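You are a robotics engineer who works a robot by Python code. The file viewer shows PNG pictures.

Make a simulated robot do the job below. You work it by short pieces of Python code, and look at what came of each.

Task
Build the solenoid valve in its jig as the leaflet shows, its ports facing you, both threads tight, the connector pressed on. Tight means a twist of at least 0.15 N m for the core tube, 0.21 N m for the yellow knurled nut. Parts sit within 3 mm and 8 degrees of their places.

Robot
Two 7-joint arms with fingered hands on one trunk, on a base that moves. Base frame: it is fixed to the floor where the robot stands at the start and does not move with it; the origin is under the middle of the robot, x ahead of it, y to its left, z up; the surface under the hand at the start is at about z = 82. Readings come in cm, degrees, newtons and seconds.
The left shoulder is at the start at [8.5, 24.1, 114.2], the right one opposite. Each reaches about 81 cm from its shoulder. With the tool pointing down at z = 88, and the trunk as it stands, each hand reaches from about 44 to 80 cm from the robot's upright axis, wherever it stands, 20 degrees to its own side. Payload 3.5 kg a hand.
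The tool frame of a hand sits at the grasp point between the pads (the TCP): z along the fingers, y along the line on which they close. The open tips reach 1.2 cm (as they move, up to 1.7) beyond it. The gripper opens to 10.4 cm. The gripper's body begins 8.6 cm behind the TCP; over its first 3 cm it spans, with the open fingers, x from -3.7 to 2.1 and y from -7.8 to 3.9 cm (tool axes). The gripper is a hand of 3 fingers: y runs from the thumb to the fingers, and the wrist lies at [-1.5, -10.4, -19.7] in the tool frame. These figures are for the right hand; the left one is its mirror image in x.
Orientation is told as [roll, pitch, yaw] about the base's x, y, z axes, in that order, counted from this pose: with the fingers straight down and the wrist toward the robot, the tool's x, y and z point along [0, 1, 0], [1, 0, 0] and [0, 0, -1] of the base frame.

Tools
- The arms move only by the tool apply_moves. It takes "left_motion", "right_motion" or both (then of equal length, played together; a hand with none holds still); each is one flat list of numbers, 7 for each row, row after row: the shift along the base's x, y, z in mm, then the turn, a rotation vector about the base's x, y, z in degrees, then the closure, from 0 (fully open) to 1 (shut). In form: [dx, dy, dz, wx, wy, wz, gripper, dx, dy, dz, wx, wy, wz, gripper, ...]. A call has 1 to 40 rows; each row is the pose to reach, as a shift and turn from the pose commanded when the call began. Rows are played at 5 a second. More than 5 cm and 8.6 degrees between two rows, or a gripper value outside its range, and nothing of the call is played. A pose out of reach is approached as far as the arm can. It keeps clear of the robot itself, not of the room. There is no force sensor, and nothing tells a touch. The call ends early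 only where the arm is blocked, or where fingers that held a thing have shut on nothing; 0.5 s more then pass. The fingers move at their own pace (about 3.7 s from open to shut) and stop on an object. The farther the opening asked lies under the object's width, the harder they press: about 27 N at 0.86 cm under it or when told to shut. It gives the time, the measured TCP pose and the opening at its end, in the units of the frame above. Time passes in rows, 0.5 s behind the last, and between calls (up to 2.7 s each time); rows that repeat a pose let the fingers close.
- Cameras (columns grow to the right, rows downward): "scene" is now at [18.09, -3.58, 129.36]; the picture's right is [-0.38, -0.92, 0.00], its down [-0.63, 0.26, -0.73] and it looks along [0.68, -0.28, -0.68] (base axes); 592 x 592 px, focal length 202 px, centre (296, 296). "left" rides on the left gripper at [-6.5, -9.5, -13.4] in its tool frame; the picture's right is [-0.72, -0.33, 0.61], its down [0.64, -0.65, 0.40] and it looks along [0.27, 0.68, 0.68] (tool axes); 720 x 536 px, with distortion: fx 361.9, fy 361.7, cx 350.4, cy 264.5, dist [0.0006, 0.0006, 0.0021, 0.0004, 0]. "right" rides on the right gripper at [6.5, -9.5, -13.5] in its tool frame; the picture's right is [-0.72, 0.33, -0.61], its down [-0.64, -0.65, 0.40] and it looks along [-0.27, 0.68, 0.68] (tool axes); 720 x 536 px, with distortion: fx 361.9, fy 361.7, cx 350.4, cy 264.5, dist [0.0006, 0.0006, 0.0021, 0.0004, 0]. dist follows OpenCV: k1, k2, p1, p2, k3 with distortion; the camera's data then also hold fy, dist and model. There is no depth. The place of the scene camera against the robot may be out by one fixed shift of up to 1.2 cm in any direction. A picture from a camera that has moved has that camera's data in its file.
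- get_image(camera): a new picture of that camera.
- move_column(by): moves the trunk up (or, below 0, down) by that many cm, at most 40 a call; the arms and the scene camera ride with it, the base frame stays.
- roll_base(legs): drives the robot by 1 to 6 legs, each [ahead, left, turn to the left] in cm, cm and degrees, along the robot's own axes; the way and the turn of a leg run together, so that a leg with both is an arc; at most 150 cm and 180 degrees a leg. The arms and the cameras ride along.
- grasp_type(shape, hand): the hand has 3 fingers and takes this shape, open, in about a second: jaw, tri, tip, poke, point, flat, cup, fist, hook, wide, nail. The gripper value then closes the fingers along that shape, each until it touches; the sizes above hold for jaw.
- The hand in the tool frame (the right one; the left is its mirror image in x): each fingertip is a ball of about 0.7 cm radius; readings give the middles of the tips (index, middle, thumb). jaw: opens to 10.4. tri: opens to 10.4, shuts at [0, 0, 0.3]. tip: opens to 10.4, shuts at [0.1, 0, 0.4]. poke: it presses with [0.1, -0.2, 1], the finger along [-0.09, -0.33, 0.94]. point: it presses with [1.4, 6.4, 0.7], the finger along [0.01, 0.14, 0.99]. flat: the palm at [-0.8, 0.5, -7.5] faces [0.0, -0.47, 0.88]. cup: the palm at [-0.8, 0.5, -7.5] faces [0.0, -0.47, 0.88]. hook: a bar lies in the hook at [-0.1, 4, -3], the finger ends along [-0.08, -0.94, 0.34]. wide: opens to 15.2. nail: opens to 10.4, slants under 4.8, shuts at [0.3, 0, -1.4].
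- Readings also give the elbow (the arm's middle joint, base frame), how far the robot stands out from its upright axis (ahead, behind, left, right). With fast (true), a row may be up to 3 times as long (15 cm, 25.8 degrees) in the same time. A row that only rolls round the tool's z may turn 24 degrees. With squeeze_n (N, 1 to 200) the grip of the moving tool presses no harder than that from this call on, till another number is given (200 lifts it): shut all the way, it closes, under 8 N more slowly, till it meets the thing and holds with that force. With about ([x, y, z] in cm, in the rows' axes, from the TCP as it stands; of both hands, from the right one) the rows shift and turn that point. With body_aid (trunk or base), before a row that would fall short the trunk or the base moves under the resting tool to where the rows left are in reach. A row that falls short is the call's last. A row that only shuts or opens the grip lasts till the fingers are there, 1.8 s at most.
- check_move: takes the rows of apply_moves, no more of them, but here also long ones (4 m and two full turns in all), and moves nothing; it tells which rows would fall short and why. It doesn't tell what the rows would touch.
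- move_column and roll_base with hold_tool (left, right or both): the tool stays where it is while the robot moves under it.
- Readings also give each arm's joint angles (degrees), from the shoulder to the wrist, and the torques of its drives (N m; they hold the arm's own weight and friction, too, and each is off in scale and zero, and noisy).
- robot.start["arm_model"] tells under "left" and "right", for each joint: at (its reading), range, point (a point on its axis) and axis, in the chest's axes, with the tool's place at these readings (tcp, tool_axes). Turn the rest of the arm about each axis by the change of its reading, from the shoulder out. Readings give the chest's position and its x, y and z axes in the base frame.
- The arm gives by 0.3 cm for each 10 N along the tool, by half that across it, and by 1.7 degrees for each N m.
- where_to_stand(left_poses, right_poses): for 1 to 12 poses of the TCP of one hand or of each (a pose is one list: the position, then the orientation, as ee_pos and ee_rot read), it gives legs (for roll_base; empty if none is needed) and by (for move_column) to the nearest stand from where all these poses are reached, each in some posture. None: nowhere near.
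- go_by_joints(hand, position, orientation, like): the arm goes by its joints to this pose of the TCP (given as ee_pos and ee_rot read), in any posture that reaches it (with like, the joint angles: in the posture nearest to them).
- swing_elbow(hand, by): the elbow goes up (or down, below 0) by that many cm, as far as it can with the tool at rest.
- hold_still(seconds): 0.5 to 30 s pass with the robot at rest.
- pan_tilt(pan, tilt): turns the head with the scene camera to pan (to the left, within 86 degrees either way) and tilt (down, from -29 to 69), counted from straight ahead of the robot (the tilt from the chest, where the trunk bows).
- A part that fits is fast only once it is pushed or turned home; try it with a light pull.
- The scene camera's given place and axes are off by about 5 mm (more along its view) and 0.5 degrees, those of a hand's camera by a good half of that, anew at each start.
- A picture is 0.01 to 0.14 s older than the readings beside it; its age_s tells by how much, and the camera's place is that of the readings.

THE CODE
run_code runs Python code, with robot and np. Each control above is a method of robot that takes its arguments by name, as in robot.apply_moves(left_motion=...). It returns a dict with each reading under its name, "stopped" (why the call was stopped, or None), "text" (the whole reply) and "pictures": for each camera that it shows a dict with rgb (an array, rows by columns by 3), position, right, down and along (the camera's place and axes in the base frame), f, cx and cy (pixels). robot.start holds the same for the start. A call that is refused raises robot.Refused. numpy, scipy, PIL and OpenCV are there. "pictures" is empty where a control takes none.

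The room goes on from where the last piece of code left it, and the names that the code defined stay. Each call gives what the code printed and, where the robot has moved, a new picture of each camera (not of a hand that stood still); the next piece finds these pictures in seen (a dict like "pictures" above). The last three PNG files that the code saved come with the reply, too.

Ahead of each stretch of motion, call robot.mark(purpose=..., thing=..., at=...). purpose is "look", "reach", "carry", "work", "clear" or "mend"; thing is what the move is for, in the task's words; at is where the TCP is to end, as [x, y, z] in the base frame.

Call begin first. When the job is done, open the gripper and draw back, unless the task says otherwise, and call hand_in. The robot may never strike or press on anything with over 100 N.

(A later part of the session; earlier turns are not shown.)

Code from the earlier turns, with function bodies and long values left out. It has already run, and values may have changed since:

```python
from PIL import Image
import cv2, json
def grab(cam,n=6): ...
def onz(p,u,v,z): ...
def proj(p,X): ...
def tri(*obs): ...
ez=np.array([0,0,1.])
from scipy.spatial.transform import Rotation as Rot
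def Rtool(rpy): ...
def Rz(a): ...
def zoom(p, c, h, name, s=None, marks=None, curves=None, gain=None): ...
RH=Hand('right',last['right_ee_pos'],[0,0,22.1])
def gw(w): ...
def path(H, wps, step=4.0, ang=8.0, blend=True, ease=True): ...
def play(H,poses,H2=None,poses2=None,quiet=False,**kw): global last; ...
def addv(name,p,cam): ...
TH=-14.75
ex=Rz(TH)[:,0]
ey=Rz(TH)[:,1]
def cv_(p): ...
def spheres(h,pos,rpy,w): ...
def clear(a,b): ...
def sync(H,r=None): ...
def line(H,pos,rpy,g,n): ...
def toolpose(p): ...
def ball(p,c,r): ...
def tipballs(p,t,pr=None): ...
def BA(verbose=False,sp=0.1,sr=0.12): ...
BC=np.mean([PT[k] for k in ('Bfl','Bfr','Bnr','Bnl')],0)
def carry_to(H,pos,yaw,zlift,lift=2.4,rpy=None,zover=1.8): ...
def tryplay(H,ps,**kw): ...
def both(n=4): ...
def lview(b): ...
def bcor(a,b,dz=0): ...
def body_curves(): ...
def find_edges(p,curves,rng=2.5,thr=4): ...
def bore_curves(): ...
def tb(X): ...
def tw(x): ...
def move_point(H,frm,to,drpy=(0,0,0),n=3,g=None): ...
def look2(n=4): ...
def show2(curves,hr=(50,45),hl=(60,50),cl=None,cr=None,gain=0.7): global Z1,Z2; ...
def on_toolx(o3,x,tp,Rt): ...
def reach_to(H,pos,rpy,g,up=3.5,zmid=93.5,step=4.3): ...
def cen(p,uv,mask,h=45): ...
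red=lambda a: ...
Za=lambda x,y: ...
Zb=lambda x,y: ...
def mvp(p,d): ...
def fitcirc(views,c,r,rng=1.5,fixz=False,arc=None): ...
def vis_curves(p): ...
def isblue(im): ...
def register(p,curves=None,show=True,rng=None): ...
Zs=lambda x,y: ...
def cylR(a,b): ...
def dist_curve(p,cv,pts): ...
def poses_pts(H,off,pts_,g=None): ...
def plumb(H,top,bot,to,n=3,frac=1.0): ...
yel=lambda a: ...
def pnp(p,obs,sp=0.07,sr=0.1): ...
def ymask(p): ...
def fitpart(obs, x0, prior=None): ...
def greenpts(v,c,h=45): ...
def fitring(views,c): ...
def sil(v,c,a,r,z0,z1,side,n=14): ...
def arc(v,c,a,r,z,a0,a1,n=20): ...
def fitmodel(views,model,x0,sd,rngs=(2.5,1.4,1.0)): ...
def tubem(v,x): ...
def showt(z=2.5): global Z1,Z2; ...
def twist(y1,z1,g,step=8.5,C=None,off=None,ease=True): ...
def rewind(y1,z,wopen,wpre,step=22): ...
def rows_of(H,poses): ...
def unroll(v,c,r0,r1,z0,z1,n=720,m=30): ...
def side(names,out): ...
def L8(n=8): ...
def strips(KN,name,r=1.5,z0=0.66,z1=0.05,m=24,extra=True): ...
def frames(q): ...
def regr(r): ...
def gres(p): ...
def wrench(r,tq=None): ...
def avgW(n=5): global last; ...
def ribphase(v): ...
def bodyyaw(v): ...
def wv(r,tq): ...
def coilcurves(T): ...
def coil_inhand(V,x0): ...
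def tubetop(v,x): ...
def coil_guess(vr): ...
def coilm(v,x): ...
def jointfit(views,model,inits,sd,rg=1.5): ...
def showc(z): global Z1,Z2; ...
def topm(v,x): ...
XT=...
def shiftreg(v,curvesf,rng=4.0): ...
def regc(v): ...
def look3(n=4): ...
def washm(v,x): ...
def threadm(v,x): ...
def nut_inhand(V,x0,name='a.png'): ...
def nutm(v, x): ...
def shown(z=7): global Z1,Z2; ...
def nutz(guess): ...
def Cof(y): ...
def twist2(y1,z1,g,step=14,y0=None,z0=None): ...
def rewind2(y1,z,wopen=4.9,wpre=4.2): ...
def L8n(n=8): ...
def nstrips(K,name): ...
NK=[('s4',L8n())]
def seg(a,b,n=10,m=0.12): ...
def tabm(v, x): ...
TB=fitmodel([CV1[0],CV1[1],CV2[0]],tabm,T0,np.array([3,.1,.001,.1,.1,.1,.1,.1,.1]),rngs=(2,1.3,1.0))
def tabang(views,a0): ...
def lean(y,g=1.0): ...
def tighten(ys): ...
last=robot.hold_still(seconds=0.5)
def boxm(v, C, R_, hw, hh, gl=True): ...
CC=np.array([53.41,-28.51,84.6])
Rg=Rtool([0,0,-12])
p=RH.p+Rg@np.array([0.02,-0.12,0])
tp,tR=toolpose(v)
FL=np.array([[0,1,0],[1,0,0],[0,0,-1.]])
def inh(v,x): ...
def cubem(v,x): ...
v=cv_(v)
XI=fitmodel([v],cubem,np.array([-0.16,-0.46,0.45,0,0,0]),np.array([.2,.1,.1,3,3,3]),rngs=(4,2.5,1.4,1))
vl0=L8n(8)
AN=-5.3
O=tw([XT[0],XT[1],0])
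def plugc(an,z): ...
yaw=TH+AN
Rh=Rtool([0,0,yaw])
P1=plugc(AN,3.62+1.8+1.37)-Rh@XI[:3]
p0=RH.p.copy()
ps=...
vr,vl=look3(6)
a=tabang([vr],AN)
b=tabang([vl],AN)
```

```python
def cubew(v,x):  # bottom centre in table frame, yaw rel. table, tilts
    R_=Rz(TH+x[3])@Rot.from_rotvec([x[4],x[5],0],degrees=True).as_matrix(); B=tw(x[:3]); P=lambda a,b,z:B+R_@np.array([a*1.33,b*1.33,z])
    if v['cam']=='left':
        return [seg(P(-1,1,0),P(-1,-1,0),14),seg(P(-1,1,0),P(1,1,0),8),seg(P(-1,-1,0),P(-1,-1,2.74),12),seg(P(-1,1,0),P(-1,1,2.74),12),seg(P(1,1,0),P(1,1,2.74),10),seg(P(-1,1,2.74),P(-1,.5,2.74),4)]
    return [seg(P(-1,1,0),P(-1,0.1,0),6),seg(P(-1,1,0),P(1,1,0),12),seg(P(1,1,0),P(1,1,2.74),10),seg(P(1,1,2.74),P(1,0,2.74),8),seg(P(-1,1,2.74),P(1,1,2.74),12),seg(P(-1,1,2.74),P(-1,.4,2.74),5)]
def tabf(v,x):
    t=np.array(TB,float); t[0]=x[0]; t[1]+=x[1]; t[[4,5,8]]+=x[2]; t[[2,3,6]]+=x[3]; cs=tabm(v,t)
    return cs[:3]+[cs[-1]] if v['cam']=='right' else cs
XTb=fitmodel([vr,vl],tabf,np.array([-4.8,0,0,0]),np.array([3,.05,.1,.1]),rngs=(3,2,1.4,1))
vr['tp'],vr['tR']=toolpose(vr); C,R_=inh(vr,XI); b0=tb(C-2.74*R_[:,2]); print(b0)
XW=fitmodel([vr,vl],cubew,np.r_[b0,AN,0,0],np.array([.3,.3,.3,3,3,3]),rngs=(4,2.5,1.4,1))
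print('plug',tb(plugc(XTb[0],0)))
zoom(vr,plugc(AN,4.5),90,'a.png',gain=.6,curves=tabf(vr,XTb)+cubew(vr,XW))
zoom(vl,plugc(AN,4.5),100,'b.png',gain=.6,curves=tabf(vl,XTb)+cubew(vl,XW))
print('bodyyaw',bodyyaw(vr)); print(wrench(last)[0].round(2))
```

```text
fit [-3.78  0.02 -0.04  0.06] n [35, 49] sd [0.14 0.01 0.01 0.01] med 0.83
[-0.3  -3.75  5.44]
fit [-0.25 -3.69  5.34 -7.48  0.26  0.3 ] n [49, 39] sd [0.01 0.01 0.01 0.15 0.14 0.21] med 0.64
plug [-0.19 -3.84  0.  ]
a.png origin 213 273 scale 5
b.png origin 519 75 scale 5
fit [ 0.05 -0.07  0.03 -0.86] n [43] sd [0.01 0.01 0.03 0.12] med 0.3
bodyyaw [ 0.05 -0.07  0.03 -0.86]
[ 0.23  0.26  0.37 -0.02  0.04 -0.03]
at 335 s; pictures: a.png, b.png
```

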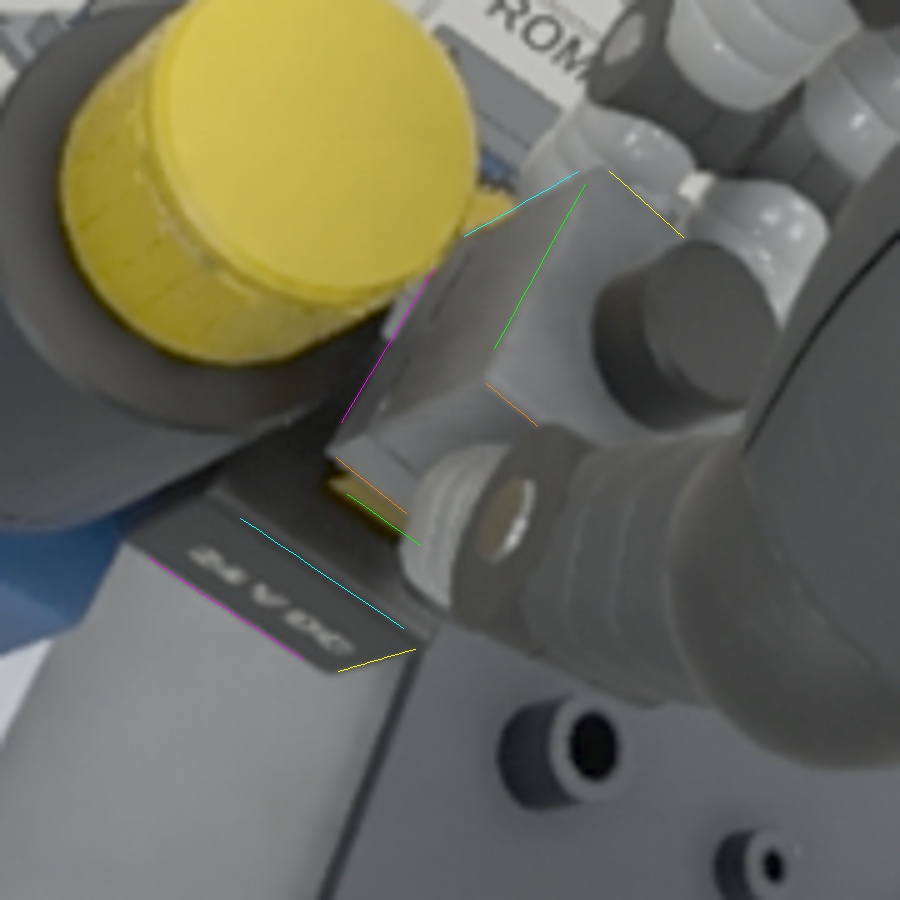

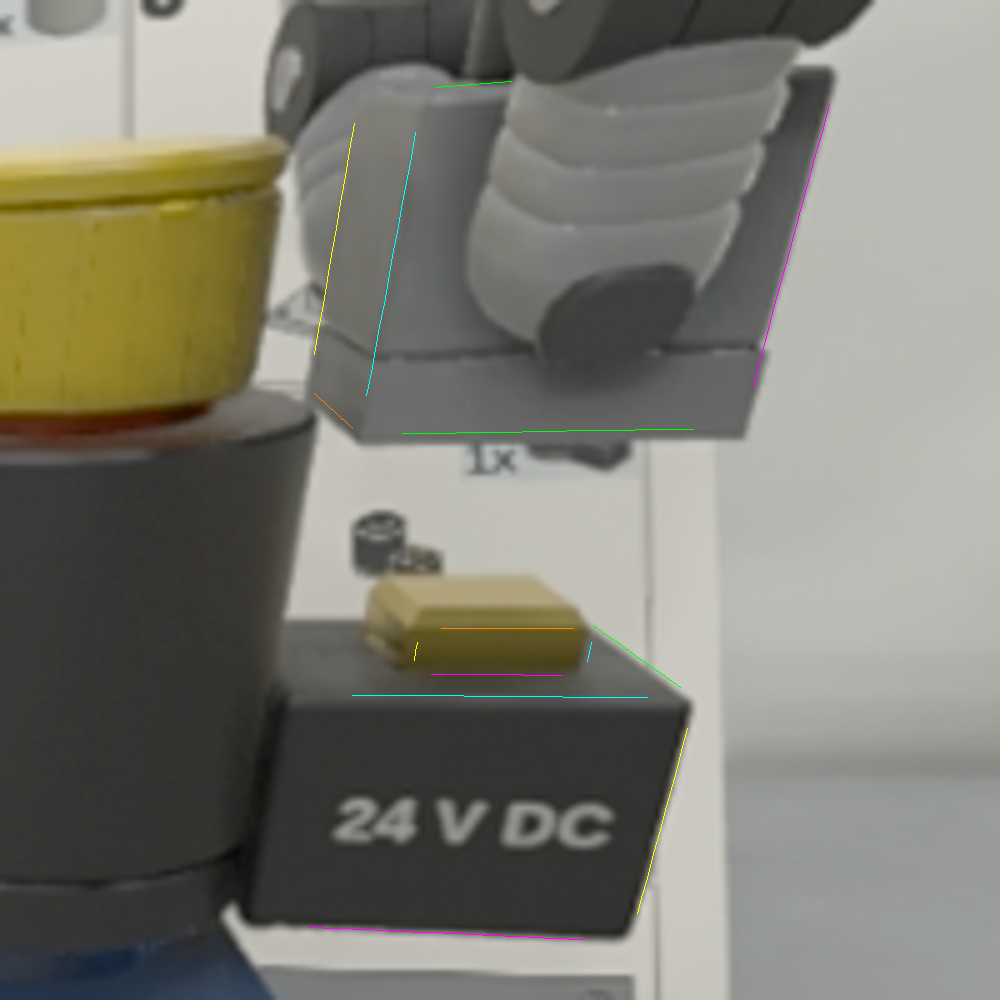

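```python
W0=[wv(last,last['right_joint torques'])]
cb=RH.p+RH.R@np.r_[XI[:2],XI[2]+1.37]   # cmd-frame bottom centre
cb1=cb+0.03*ex-0.16*ey+ez*(3.88-5.36); yaw=RH.yaw+1.6
def pose_cb(c,yaw,g=1.0): return np.r_[c-Rtool([0,0,yaw])@np.r_[XI[:2],XI[2]+1.37],0,0,yaw,g]
ps=[pose_cb(cb1+[0,0,1.0],yaw),pose_cb(cb1+[0,0,.35],yaw),pose_cb(cb1,yaw)]
play(RH,ps)
vr,vl=look3(6)
XTb=fitmodel([vr,vl],tabf,np.array([-4.0,0,0,0]),np.array([3,.05,.1,.1]),rngs=(3,2,1.4,1))
XW=fitmodel([vr,vl],cubew,np.r_[-.24,-3.86,3.88,-4.3,0,0],np.array([.3,.3,.3,3,3,3]),rngs=(4,2.5,1.4,1))
print('plug',tb(plugc(XTb[0],0)))
zoom(vr,plugc(AN,4.0),70,'a.png',gain=.55)
zoom(vl,plugc(AN,3.8),80,'b.png',gain=.6)
zoom(vl,plugc(AN,3.8),80,'c.png',gain=.6,curves=tabf(vl,XTb)+cubew(vl,XW))
print(wrench(last)[0].round(2))
```

```text
right t 335.9 cmd [ 60.13  -0.64 101.32   0.     0.   -18.45   1.  ] 
   meas [60.3, -0.66, 101.25] [-0.1, 0.1, -18.5] w 1.73 
   tips [[0.78, 1.25, 0.34], [-0.93, 1.36, 0.32], [0.08, -2.23, 0.25]] 
   q [57.9, 23.0, -96.1, 104.0, 25.8, -102.4, 125.6] tq [10.69, -0.99, 4.39, 1.35, -0.67, -0.19, 0.04] elbow [56.07, -25.29, 127.42]
reg2 right 75 [-0.11 -0.05 -0.13 -0.03  0.02  0.02] med px 0.28
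reg2 left 72 [-0.06  0.   -0.01  0.11 -0.04 -0.04] med px 0.24
fit [-4.01  0.1  -0.02  0.01] n [29, 50] sd [0.15 0.01 0.01 0.  ] med 0.76
fit [-0.21 -3.94  3.78 -6.05 -0.22  0.47] n [48, 53] sd [0.01 0.01 0.01 0.15 0.16 0.19] med 0.62
plug [-0.21 -3.84  0.  ]
a.png origin 240 287 scale 7
b.png origin 537 109 scale 6
c.png origin 537 109 scale 6
[ 0.43 -0.    0.43 -0.05  0.02 -0.01]
at 336 s; pictures: scene, right, a.png, b.png, c.png
```

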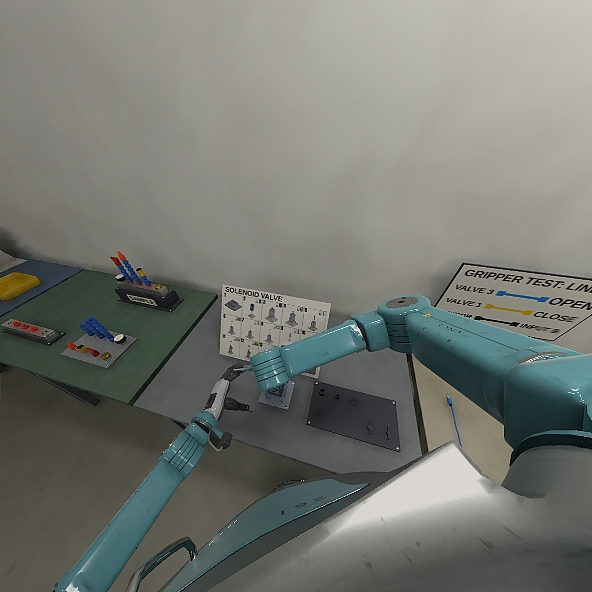

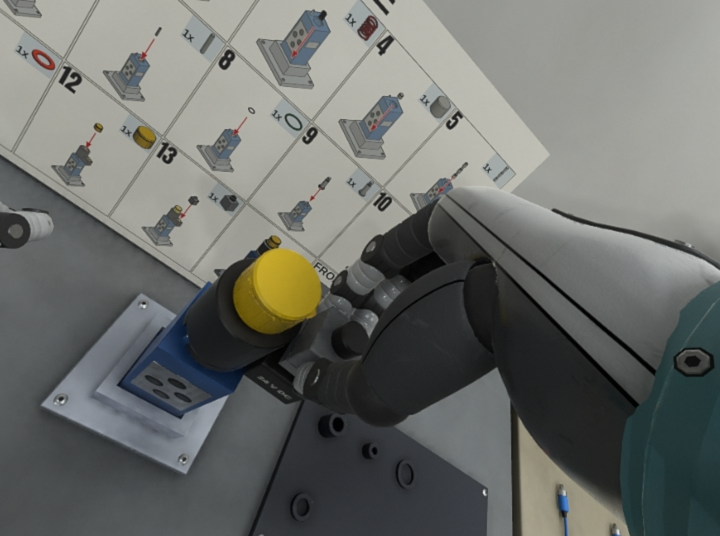

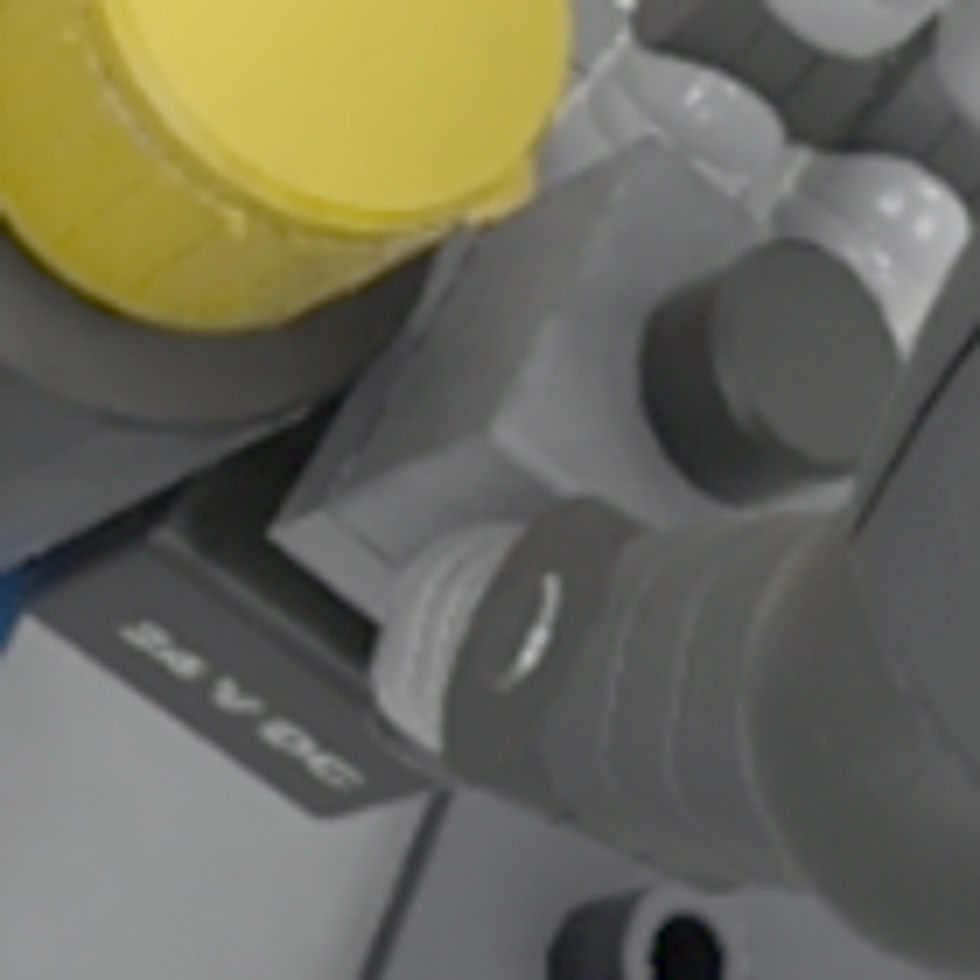

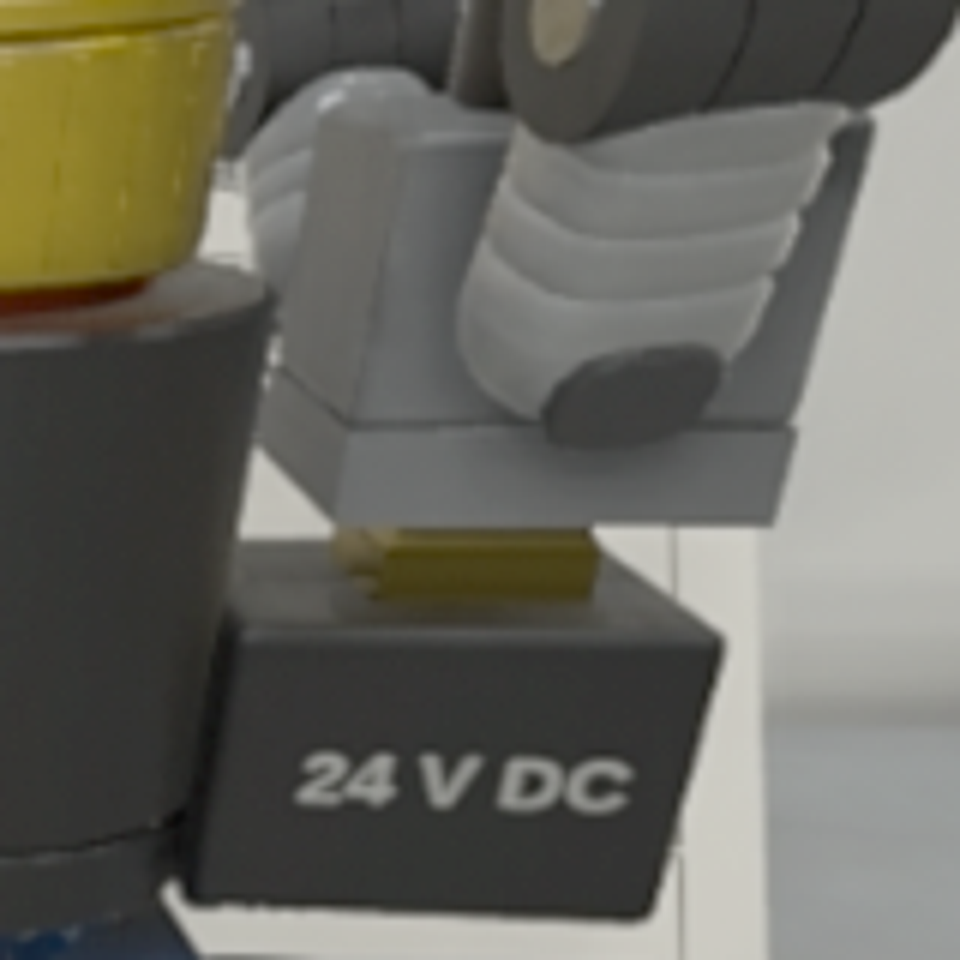

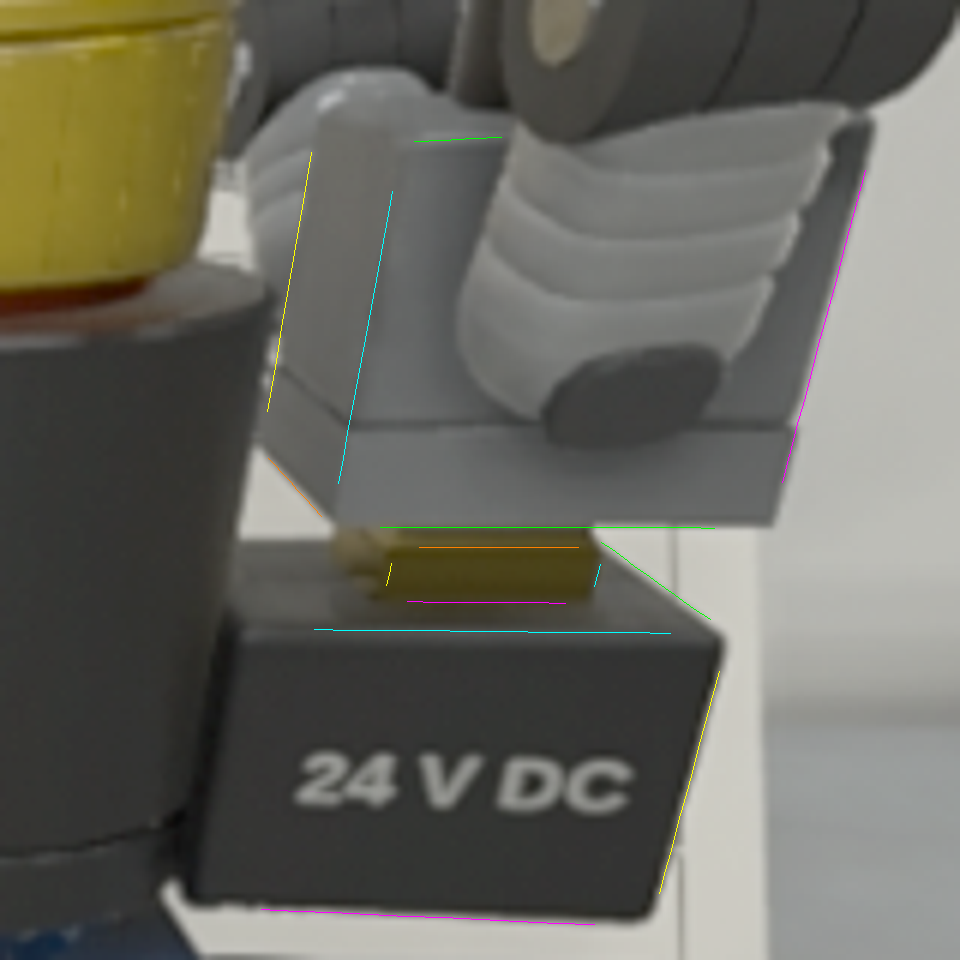

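```python
cb2=cb1-0.06*ex+0.09*ey; yaw=RH.yaw+0.3
robot.mark(purpose='work',thing='connector',at=[float(x) for x in pose_cb(cb2-[0,0,.75],yaw)[:3]])
ps=[pose_cb(cb2-[0,0,d],yaw) for d in (.08,.24,.4,.55)]
play(RH,ps)
def lookc(z):
    global vr,vl,XTb,XW
    vr,vl=look3(6)
    XTb=fitmodel([vr,vl],lambda v,x:tabf(v,x)[:3],np.array([-4.0,0,0,0]),np.array([3,.02,.1,.1]),rngs=(3,2,1.4,1))
    XW=fitmodel([vr,vl],cubew,np.r_[XW[:2],z,-5,0,0],np.array([.3,.3,.3,3,3,3]),rngs=(4,2.5,1.4,1))
    zoom(vr,plugc(AN,4.0),70,'a.png',gain=.55)
    zoom(vl,plugc(AN,3.8),80,'b.png',gain=.6)
    print(wrench(last)[0].round(2))
lookc(3.25)
```

```text
right t 337.2 cmd [ 60.09  -0.54 100.77   0.     0.   -18.15   1.  ] 
   meas [60.16, -0.41, 100.99] [0.1, 0.1, -18.5] w 1.74 
   tips [[0.65, 1.38, 0.45], [-1.09, 1.29, 0.25], [0.08, -2.23, 0.25]] 
   q [57.5, 22.5, -96.2, 103.2, 25.4, -102.1, 125.6] tq [8.66, -0.35, 3.12, 0.21, -0.04, -0.09, -0.04] elbow [55.73, -24.85, 127.14]
reg2 right 78 [ 0.03 -0.04  0.01 -0.02 -0.01  0.01] med px 0.16
reg2 left 69 [-0.08 -0.01 -0.    0.11 -0.04 -0.05] med px 0.24
fit [-4.15 -0.01 -0.05  0.06] n [23, 27] sd [0.24 0.02 0.01 0.01] med 0.42
fit [-0.2  -3.83  3.46 -7.17  1.21  0.93] n [38, 55] sd [0.01 0.01 0.01 0.14 0.17 0.19] med 0.66
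a.png origin 244 286 scale 7
b.png origin 536 110 scale 6
[-0.26  0.5   5.97 -0.01 -0.02  0.01]
at 337 s; pictures: scene, a.png, b.png
```

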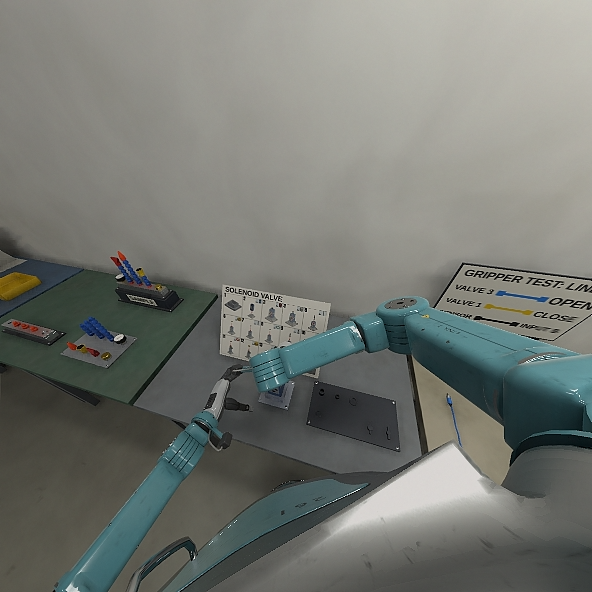

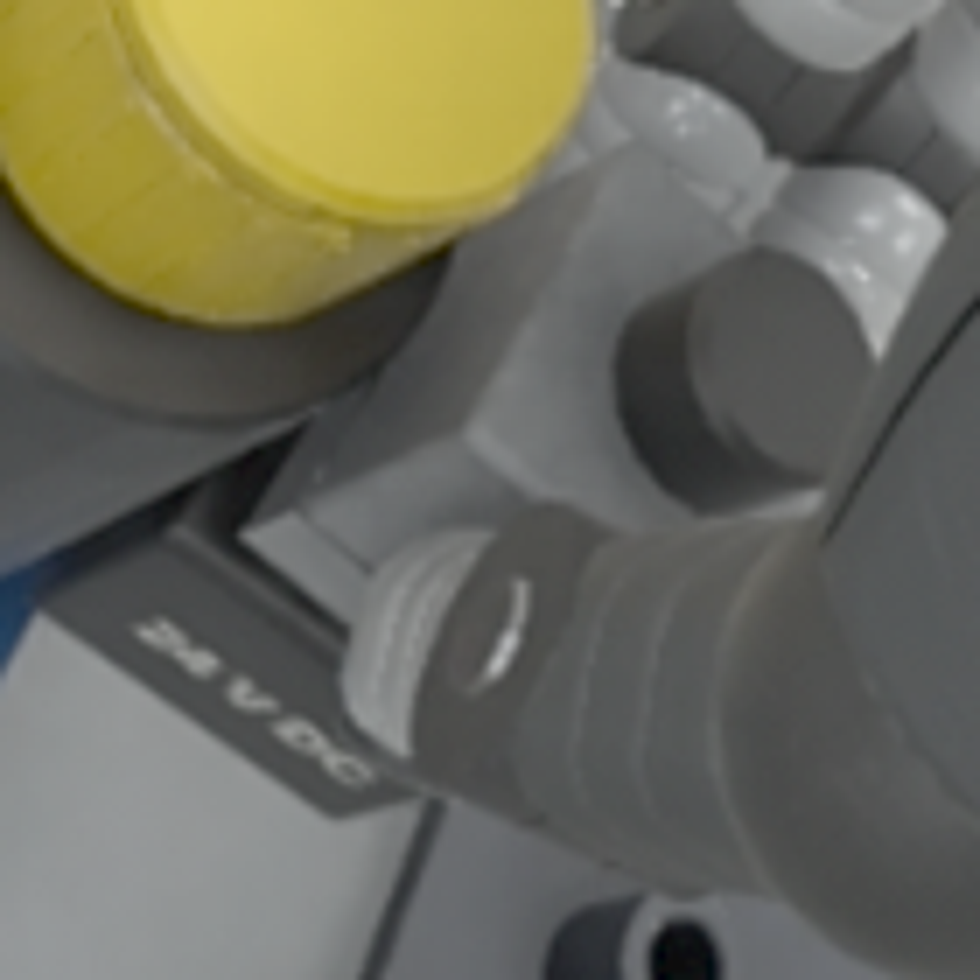

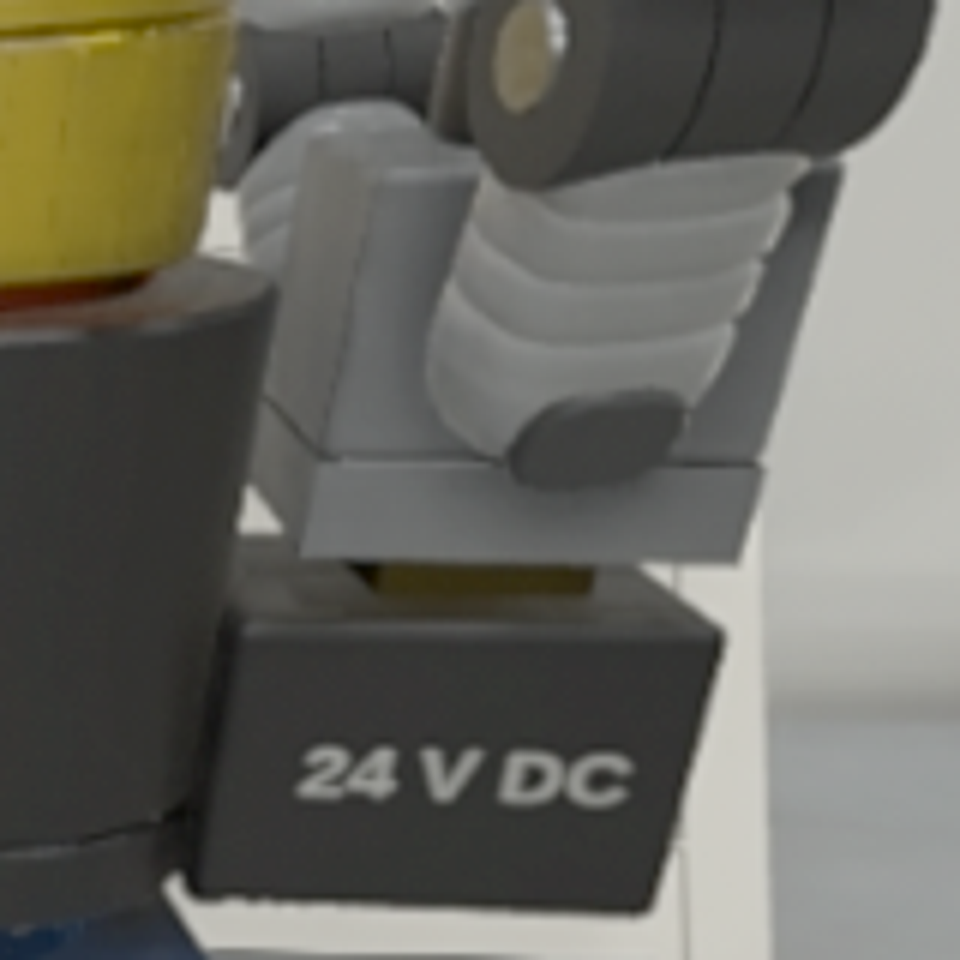

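```python
zl=lambda x,y:(vl,536+x/6-.5,110+y/6-.5); zr=lambda x,y:(vr,244+x/7-.5,286+y/7-.5)
A,e=tri(zl(299,555),zr(240,535)); print('cube NL',tb(A),e)
B=onz(*zl(738,563),A[2]); print('cube NR',tb(B))
T1,e=tri(zl(650,914),zr(337,820)); print('tab bot NR',tb(T1),e)
T0,e=tri(zl(185,899),zr(36,605)); print('tab bot NL',tb(T0),e)
T2,e=tri(zl(236,627),zr(170,530)); print('tab top NL',tb(T2),e)
print('tab top NR',tb(onz(*zl(727,636),T2[2])))
print('brass',tb(onz(*zl(378,592),T2[2])),tb(onz(*zl(592,597),T2[2])))
vr['tp'],vr['tR']=toolpose(vr)
def cubem2(v,x):
    C,R_=inh(v,x); P=lambda a,b,z:C+R_@np.array([a*1.33,b*1.33,z-2.74])
    return [seg(P(-1,1,0),P(-1,0.1,0),6),seg(P(-1,1,0),P(-.2,1,0),6),seg(P(1,1,1.4),P(1,1,2.74),6),seg(P(1,1,2.74),P(1,0,2.74),8),seg(P(-1,1,2.74),P(1,1,2.74),12),seg(P(-1,1,2.74),P(-1,.4,2.74),5)]
x=fitmodel([vr],cubem2,XI,np.array([.1,.1,.1,3,3,3]),rngs=(2.5,1.4,1))
# rectified top views at the height of the gap
def rect(v,z,name=None):
    a=np.linspace(2,-3,600); b=np.linspace(-1.5,-6,540); Aa,Bb=np.meshgrid(a,b,indexing='ij')
    X=BC+np.stack([Aa,Bb,0*Aa+z],-1).reshape(-1,3)@Rz(TH).T; U=proj(v,X).reshape(600,540,2).astype(np.float32)
    return (255*(cv2.remap(v['rgb'],U[...,0],U[...,1],cv2.INTER_CUBIC)/255.)**.55).astype(np.uint8)
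Image.fromarray(np.hstack([rect(vr,3.46),rect(vl,3.46),rect(vl0,3.06)])).save('a.png')
zoom(vl0,plugc(AN,3.4),36,'b.png',gain=.7,curves=[seg(plugc(-4.1,z)+Rz(TH-4.1)@[-h,-h,0],plugc(-4.1,z)+Rz(TH-4.1)@[-h,h,0],3,0) for z,h in [(3.02,.72),(3.45,.72),(3.6,.58)]]+[seg(plugc(-4.1,3.6)+Rz(TH-4.1)@[.58,-.58,0],plugc(-4.1,3.6)+Rz(TH-4.1)@[.58,.58,0],3,0)])
```

```text
cube NL [-1.36 -2.34  3.53] [0.03, 0.03]
cube NR [-1.78 -4.95  3.53]
tab bot NR [-1.6  -5.09  0.71] [0.02, 0.02]
tab bot NL [-1.37 -2.03  0.65] [0.09, 0.09]
tab top NL [-1.34 -2.02  2.96] [0.05, 0.05]
tab top NR [-1.69 -5.04  2.96]
brass [-0.48 -3.21  2.96] [-0.68 -4.59  2.96]
fit [-0.04 -0.48  0.54  0.28  0.91  3.29] n [36] sd [0.01 0.02 0.04 0.21 0.22 0.29] med 0.37
b.png origin 579 162 scale 13
at 337 s; pictures: a.png, b.png
```

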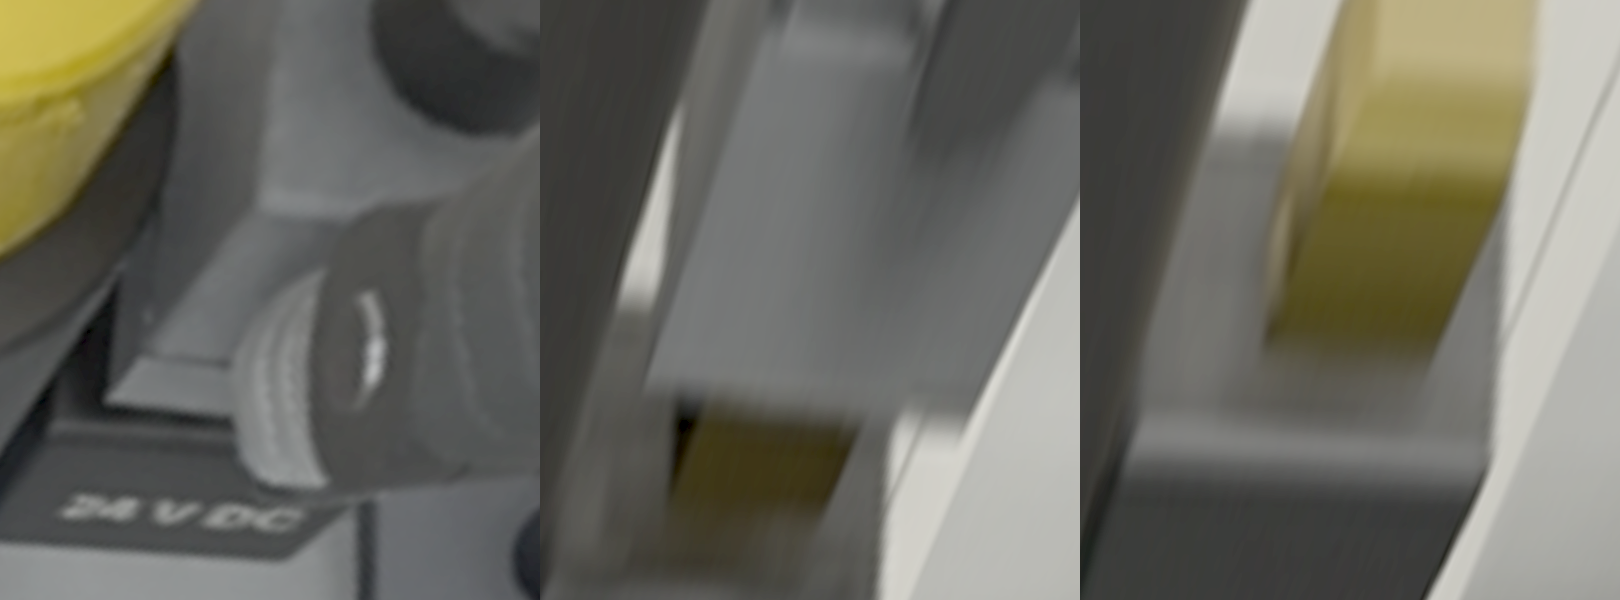

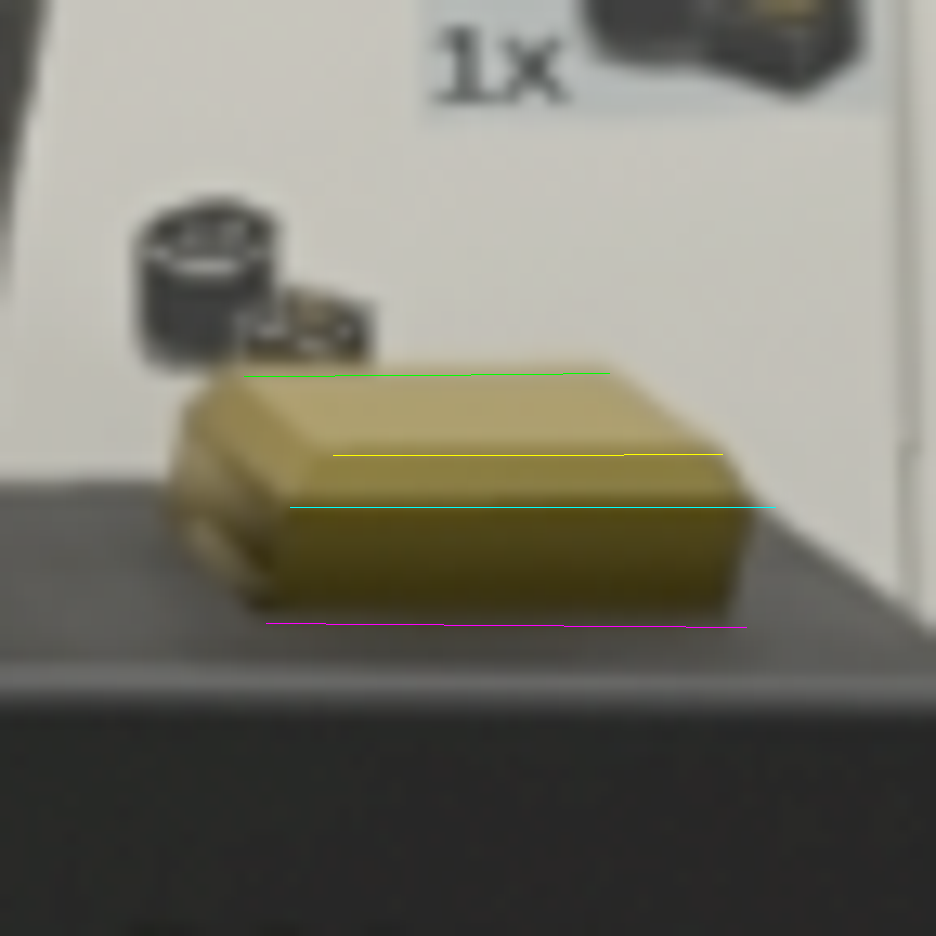

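```python
y0=RH.yaw; yaw=y0+3.0
ps=[pose_cb(cb2-[0,0,d],y) for d,y in ((.55,y0+1.6),(.6,yaw),(.72,yaw),(.86,yaw),(1.0,yaw),(1.1,yaw))]
play(RH,ps)
lookc(3.15)
```

```text
right t 338.6 cmd [ 60.09  -0.51 100.22   0.     0.   -15.15   1.  ] 
   meas [60.22, -0.25, 100.84] [0.2, -0.2, -15.4] w 1.69 
   tips [[0.44, 1.38, 0.36], [-1.16, 1.27, 0.32], [0.08, -2.23, 0.25]] 
   q [57.7, 23.3, -97.2, 104.0, 23.9, -100.2, 123.7] tq [5.86, 1.27, 1.21, 0.19, 0.64, -0.03, -0.19] elbow [56.02, -25.63, 127.66]
reg2 right 70 [-0.1  -0.06 -0.07  0.04  0.03 -0.02] med px 0.28
reg2 left 68 [-0.1  -0.    0.01  0.11 -0.04 -0.05] med px 0.24
fit [-4.88  0.02 -0.02  0.04] n [22, 30] sd [0.25 0.02 0.01 0.01] med 0.37
fit [-0.28 -3.8   3.31 -6.55  1.5  -0.06] n [39, 51] sd [0.01 0.01 0.01 0.13 0.14 0.2 ] med 0.54
a.png origin 249 285 scale 7
b.png origin 536 110 scale 6
[-2.25  0.04 11.16 -0.03  0.03 -0.09]
at 339 s; pictures: scene, right, a.png, b.png
```

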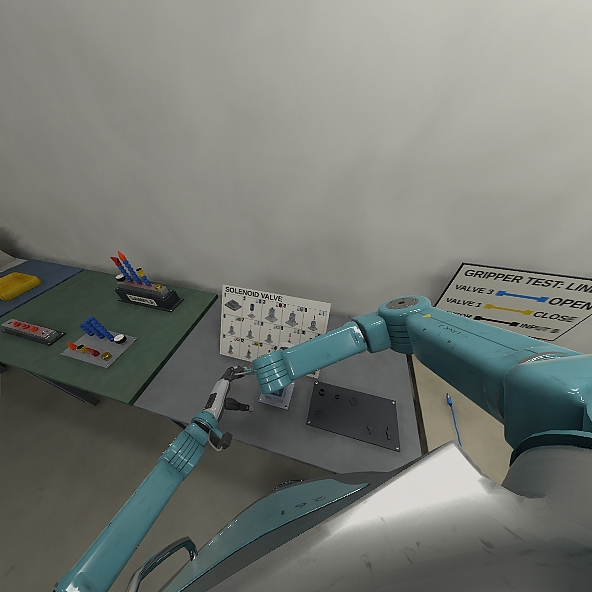

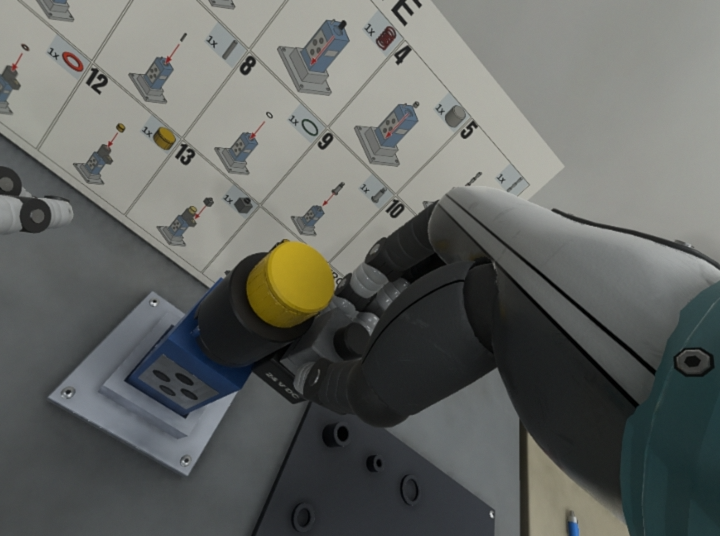

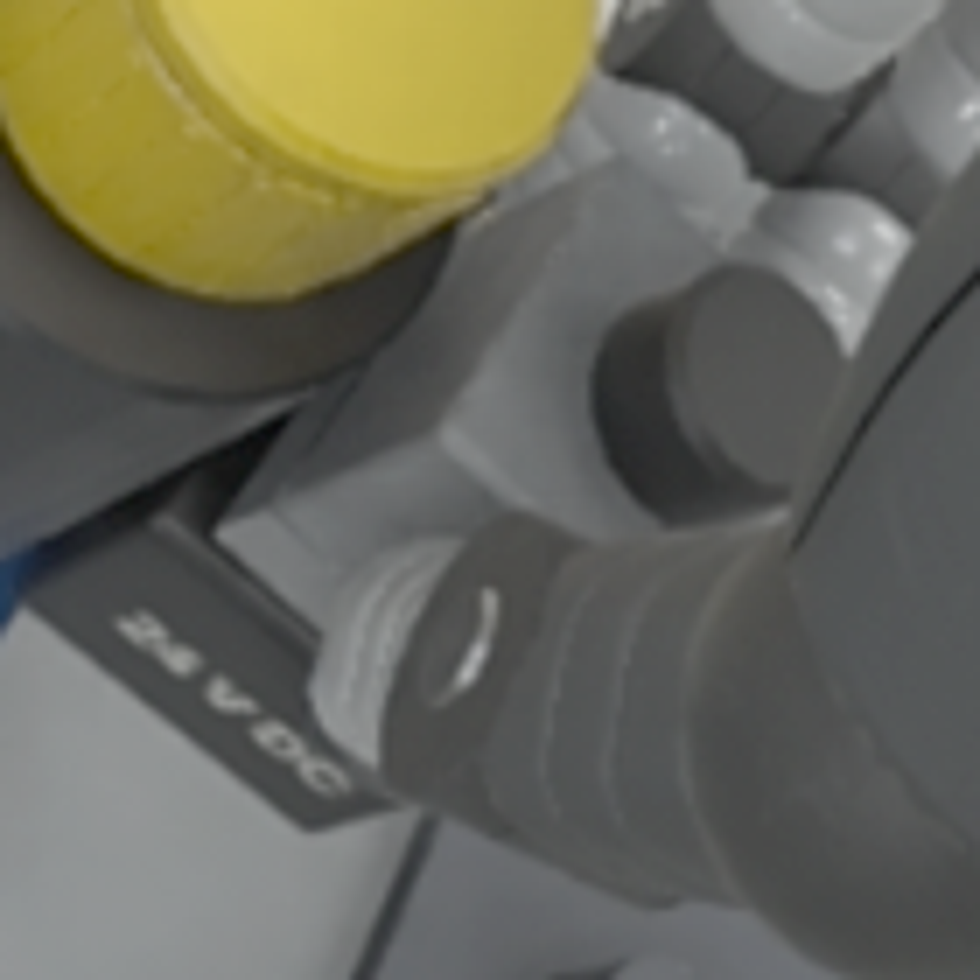

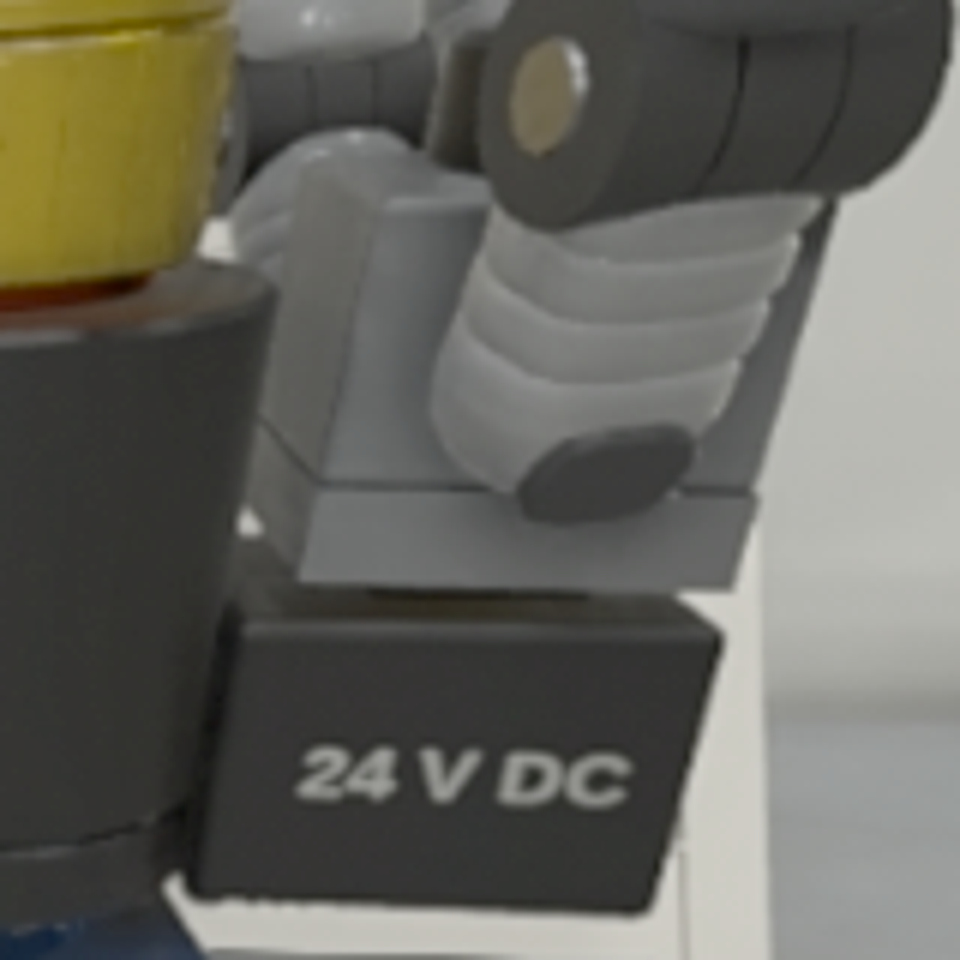

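```python
cb3=cb2+0.08*ey
ps=[pose_cb(cb2+(cb3-cb2)*f-[0,0,1.1+0.85*f],yaw) for f in (.2,.4,.6,.8,1)]
play(RH,ps)
lookc(3.06)
```

```text
right t 339.9 cmd [ 60.11  -0.43  99.37   0.     0.   -15.15   1.  ] 
   meas [60.23, -0.41, 100.43] [0.0, -0.4, -15.3] w 1.77 
   tips [[0.7, 1.26, 0.31], [-1.16, 1.27, 0.32], [0.08, -2.23, 0.25]] 
   q [57.2, 23.0, -97.2, 103.0, 23.4, -99.7, 123.6] tq [3.21, 1.18, -0.22, -1.19, 1.15, 1.09, -0.17] elbow [55.7, -25.43, 127.16]
reg2 right 81 [-0.07 -0.05 -0.01 -0.    0.05 -0.02] med px 0.16
reg2 left 62 [-0.16 -0.01  0.04  0.01 -0.   -0.02] med px 0.25
fit [-3.98 -0.01 -0.07  0.04] n [22, 30] sd [0.24 0.01 0.01 0.01] med 0.42
fit [-0.03 -3.88  2.91 -5.58  0.56  0.79] n [29, 56] sd [0.01 0.01 0.01 0.14 0.16 0.27] med 0.58
a.png origin 253 285 scale 7
b.png origin 535 110 scale 6
[ 1.12  0.94 21.85  0.01  0.02 -0.11]
at 340 s; pictures: scene, right, a.png, b.png
```

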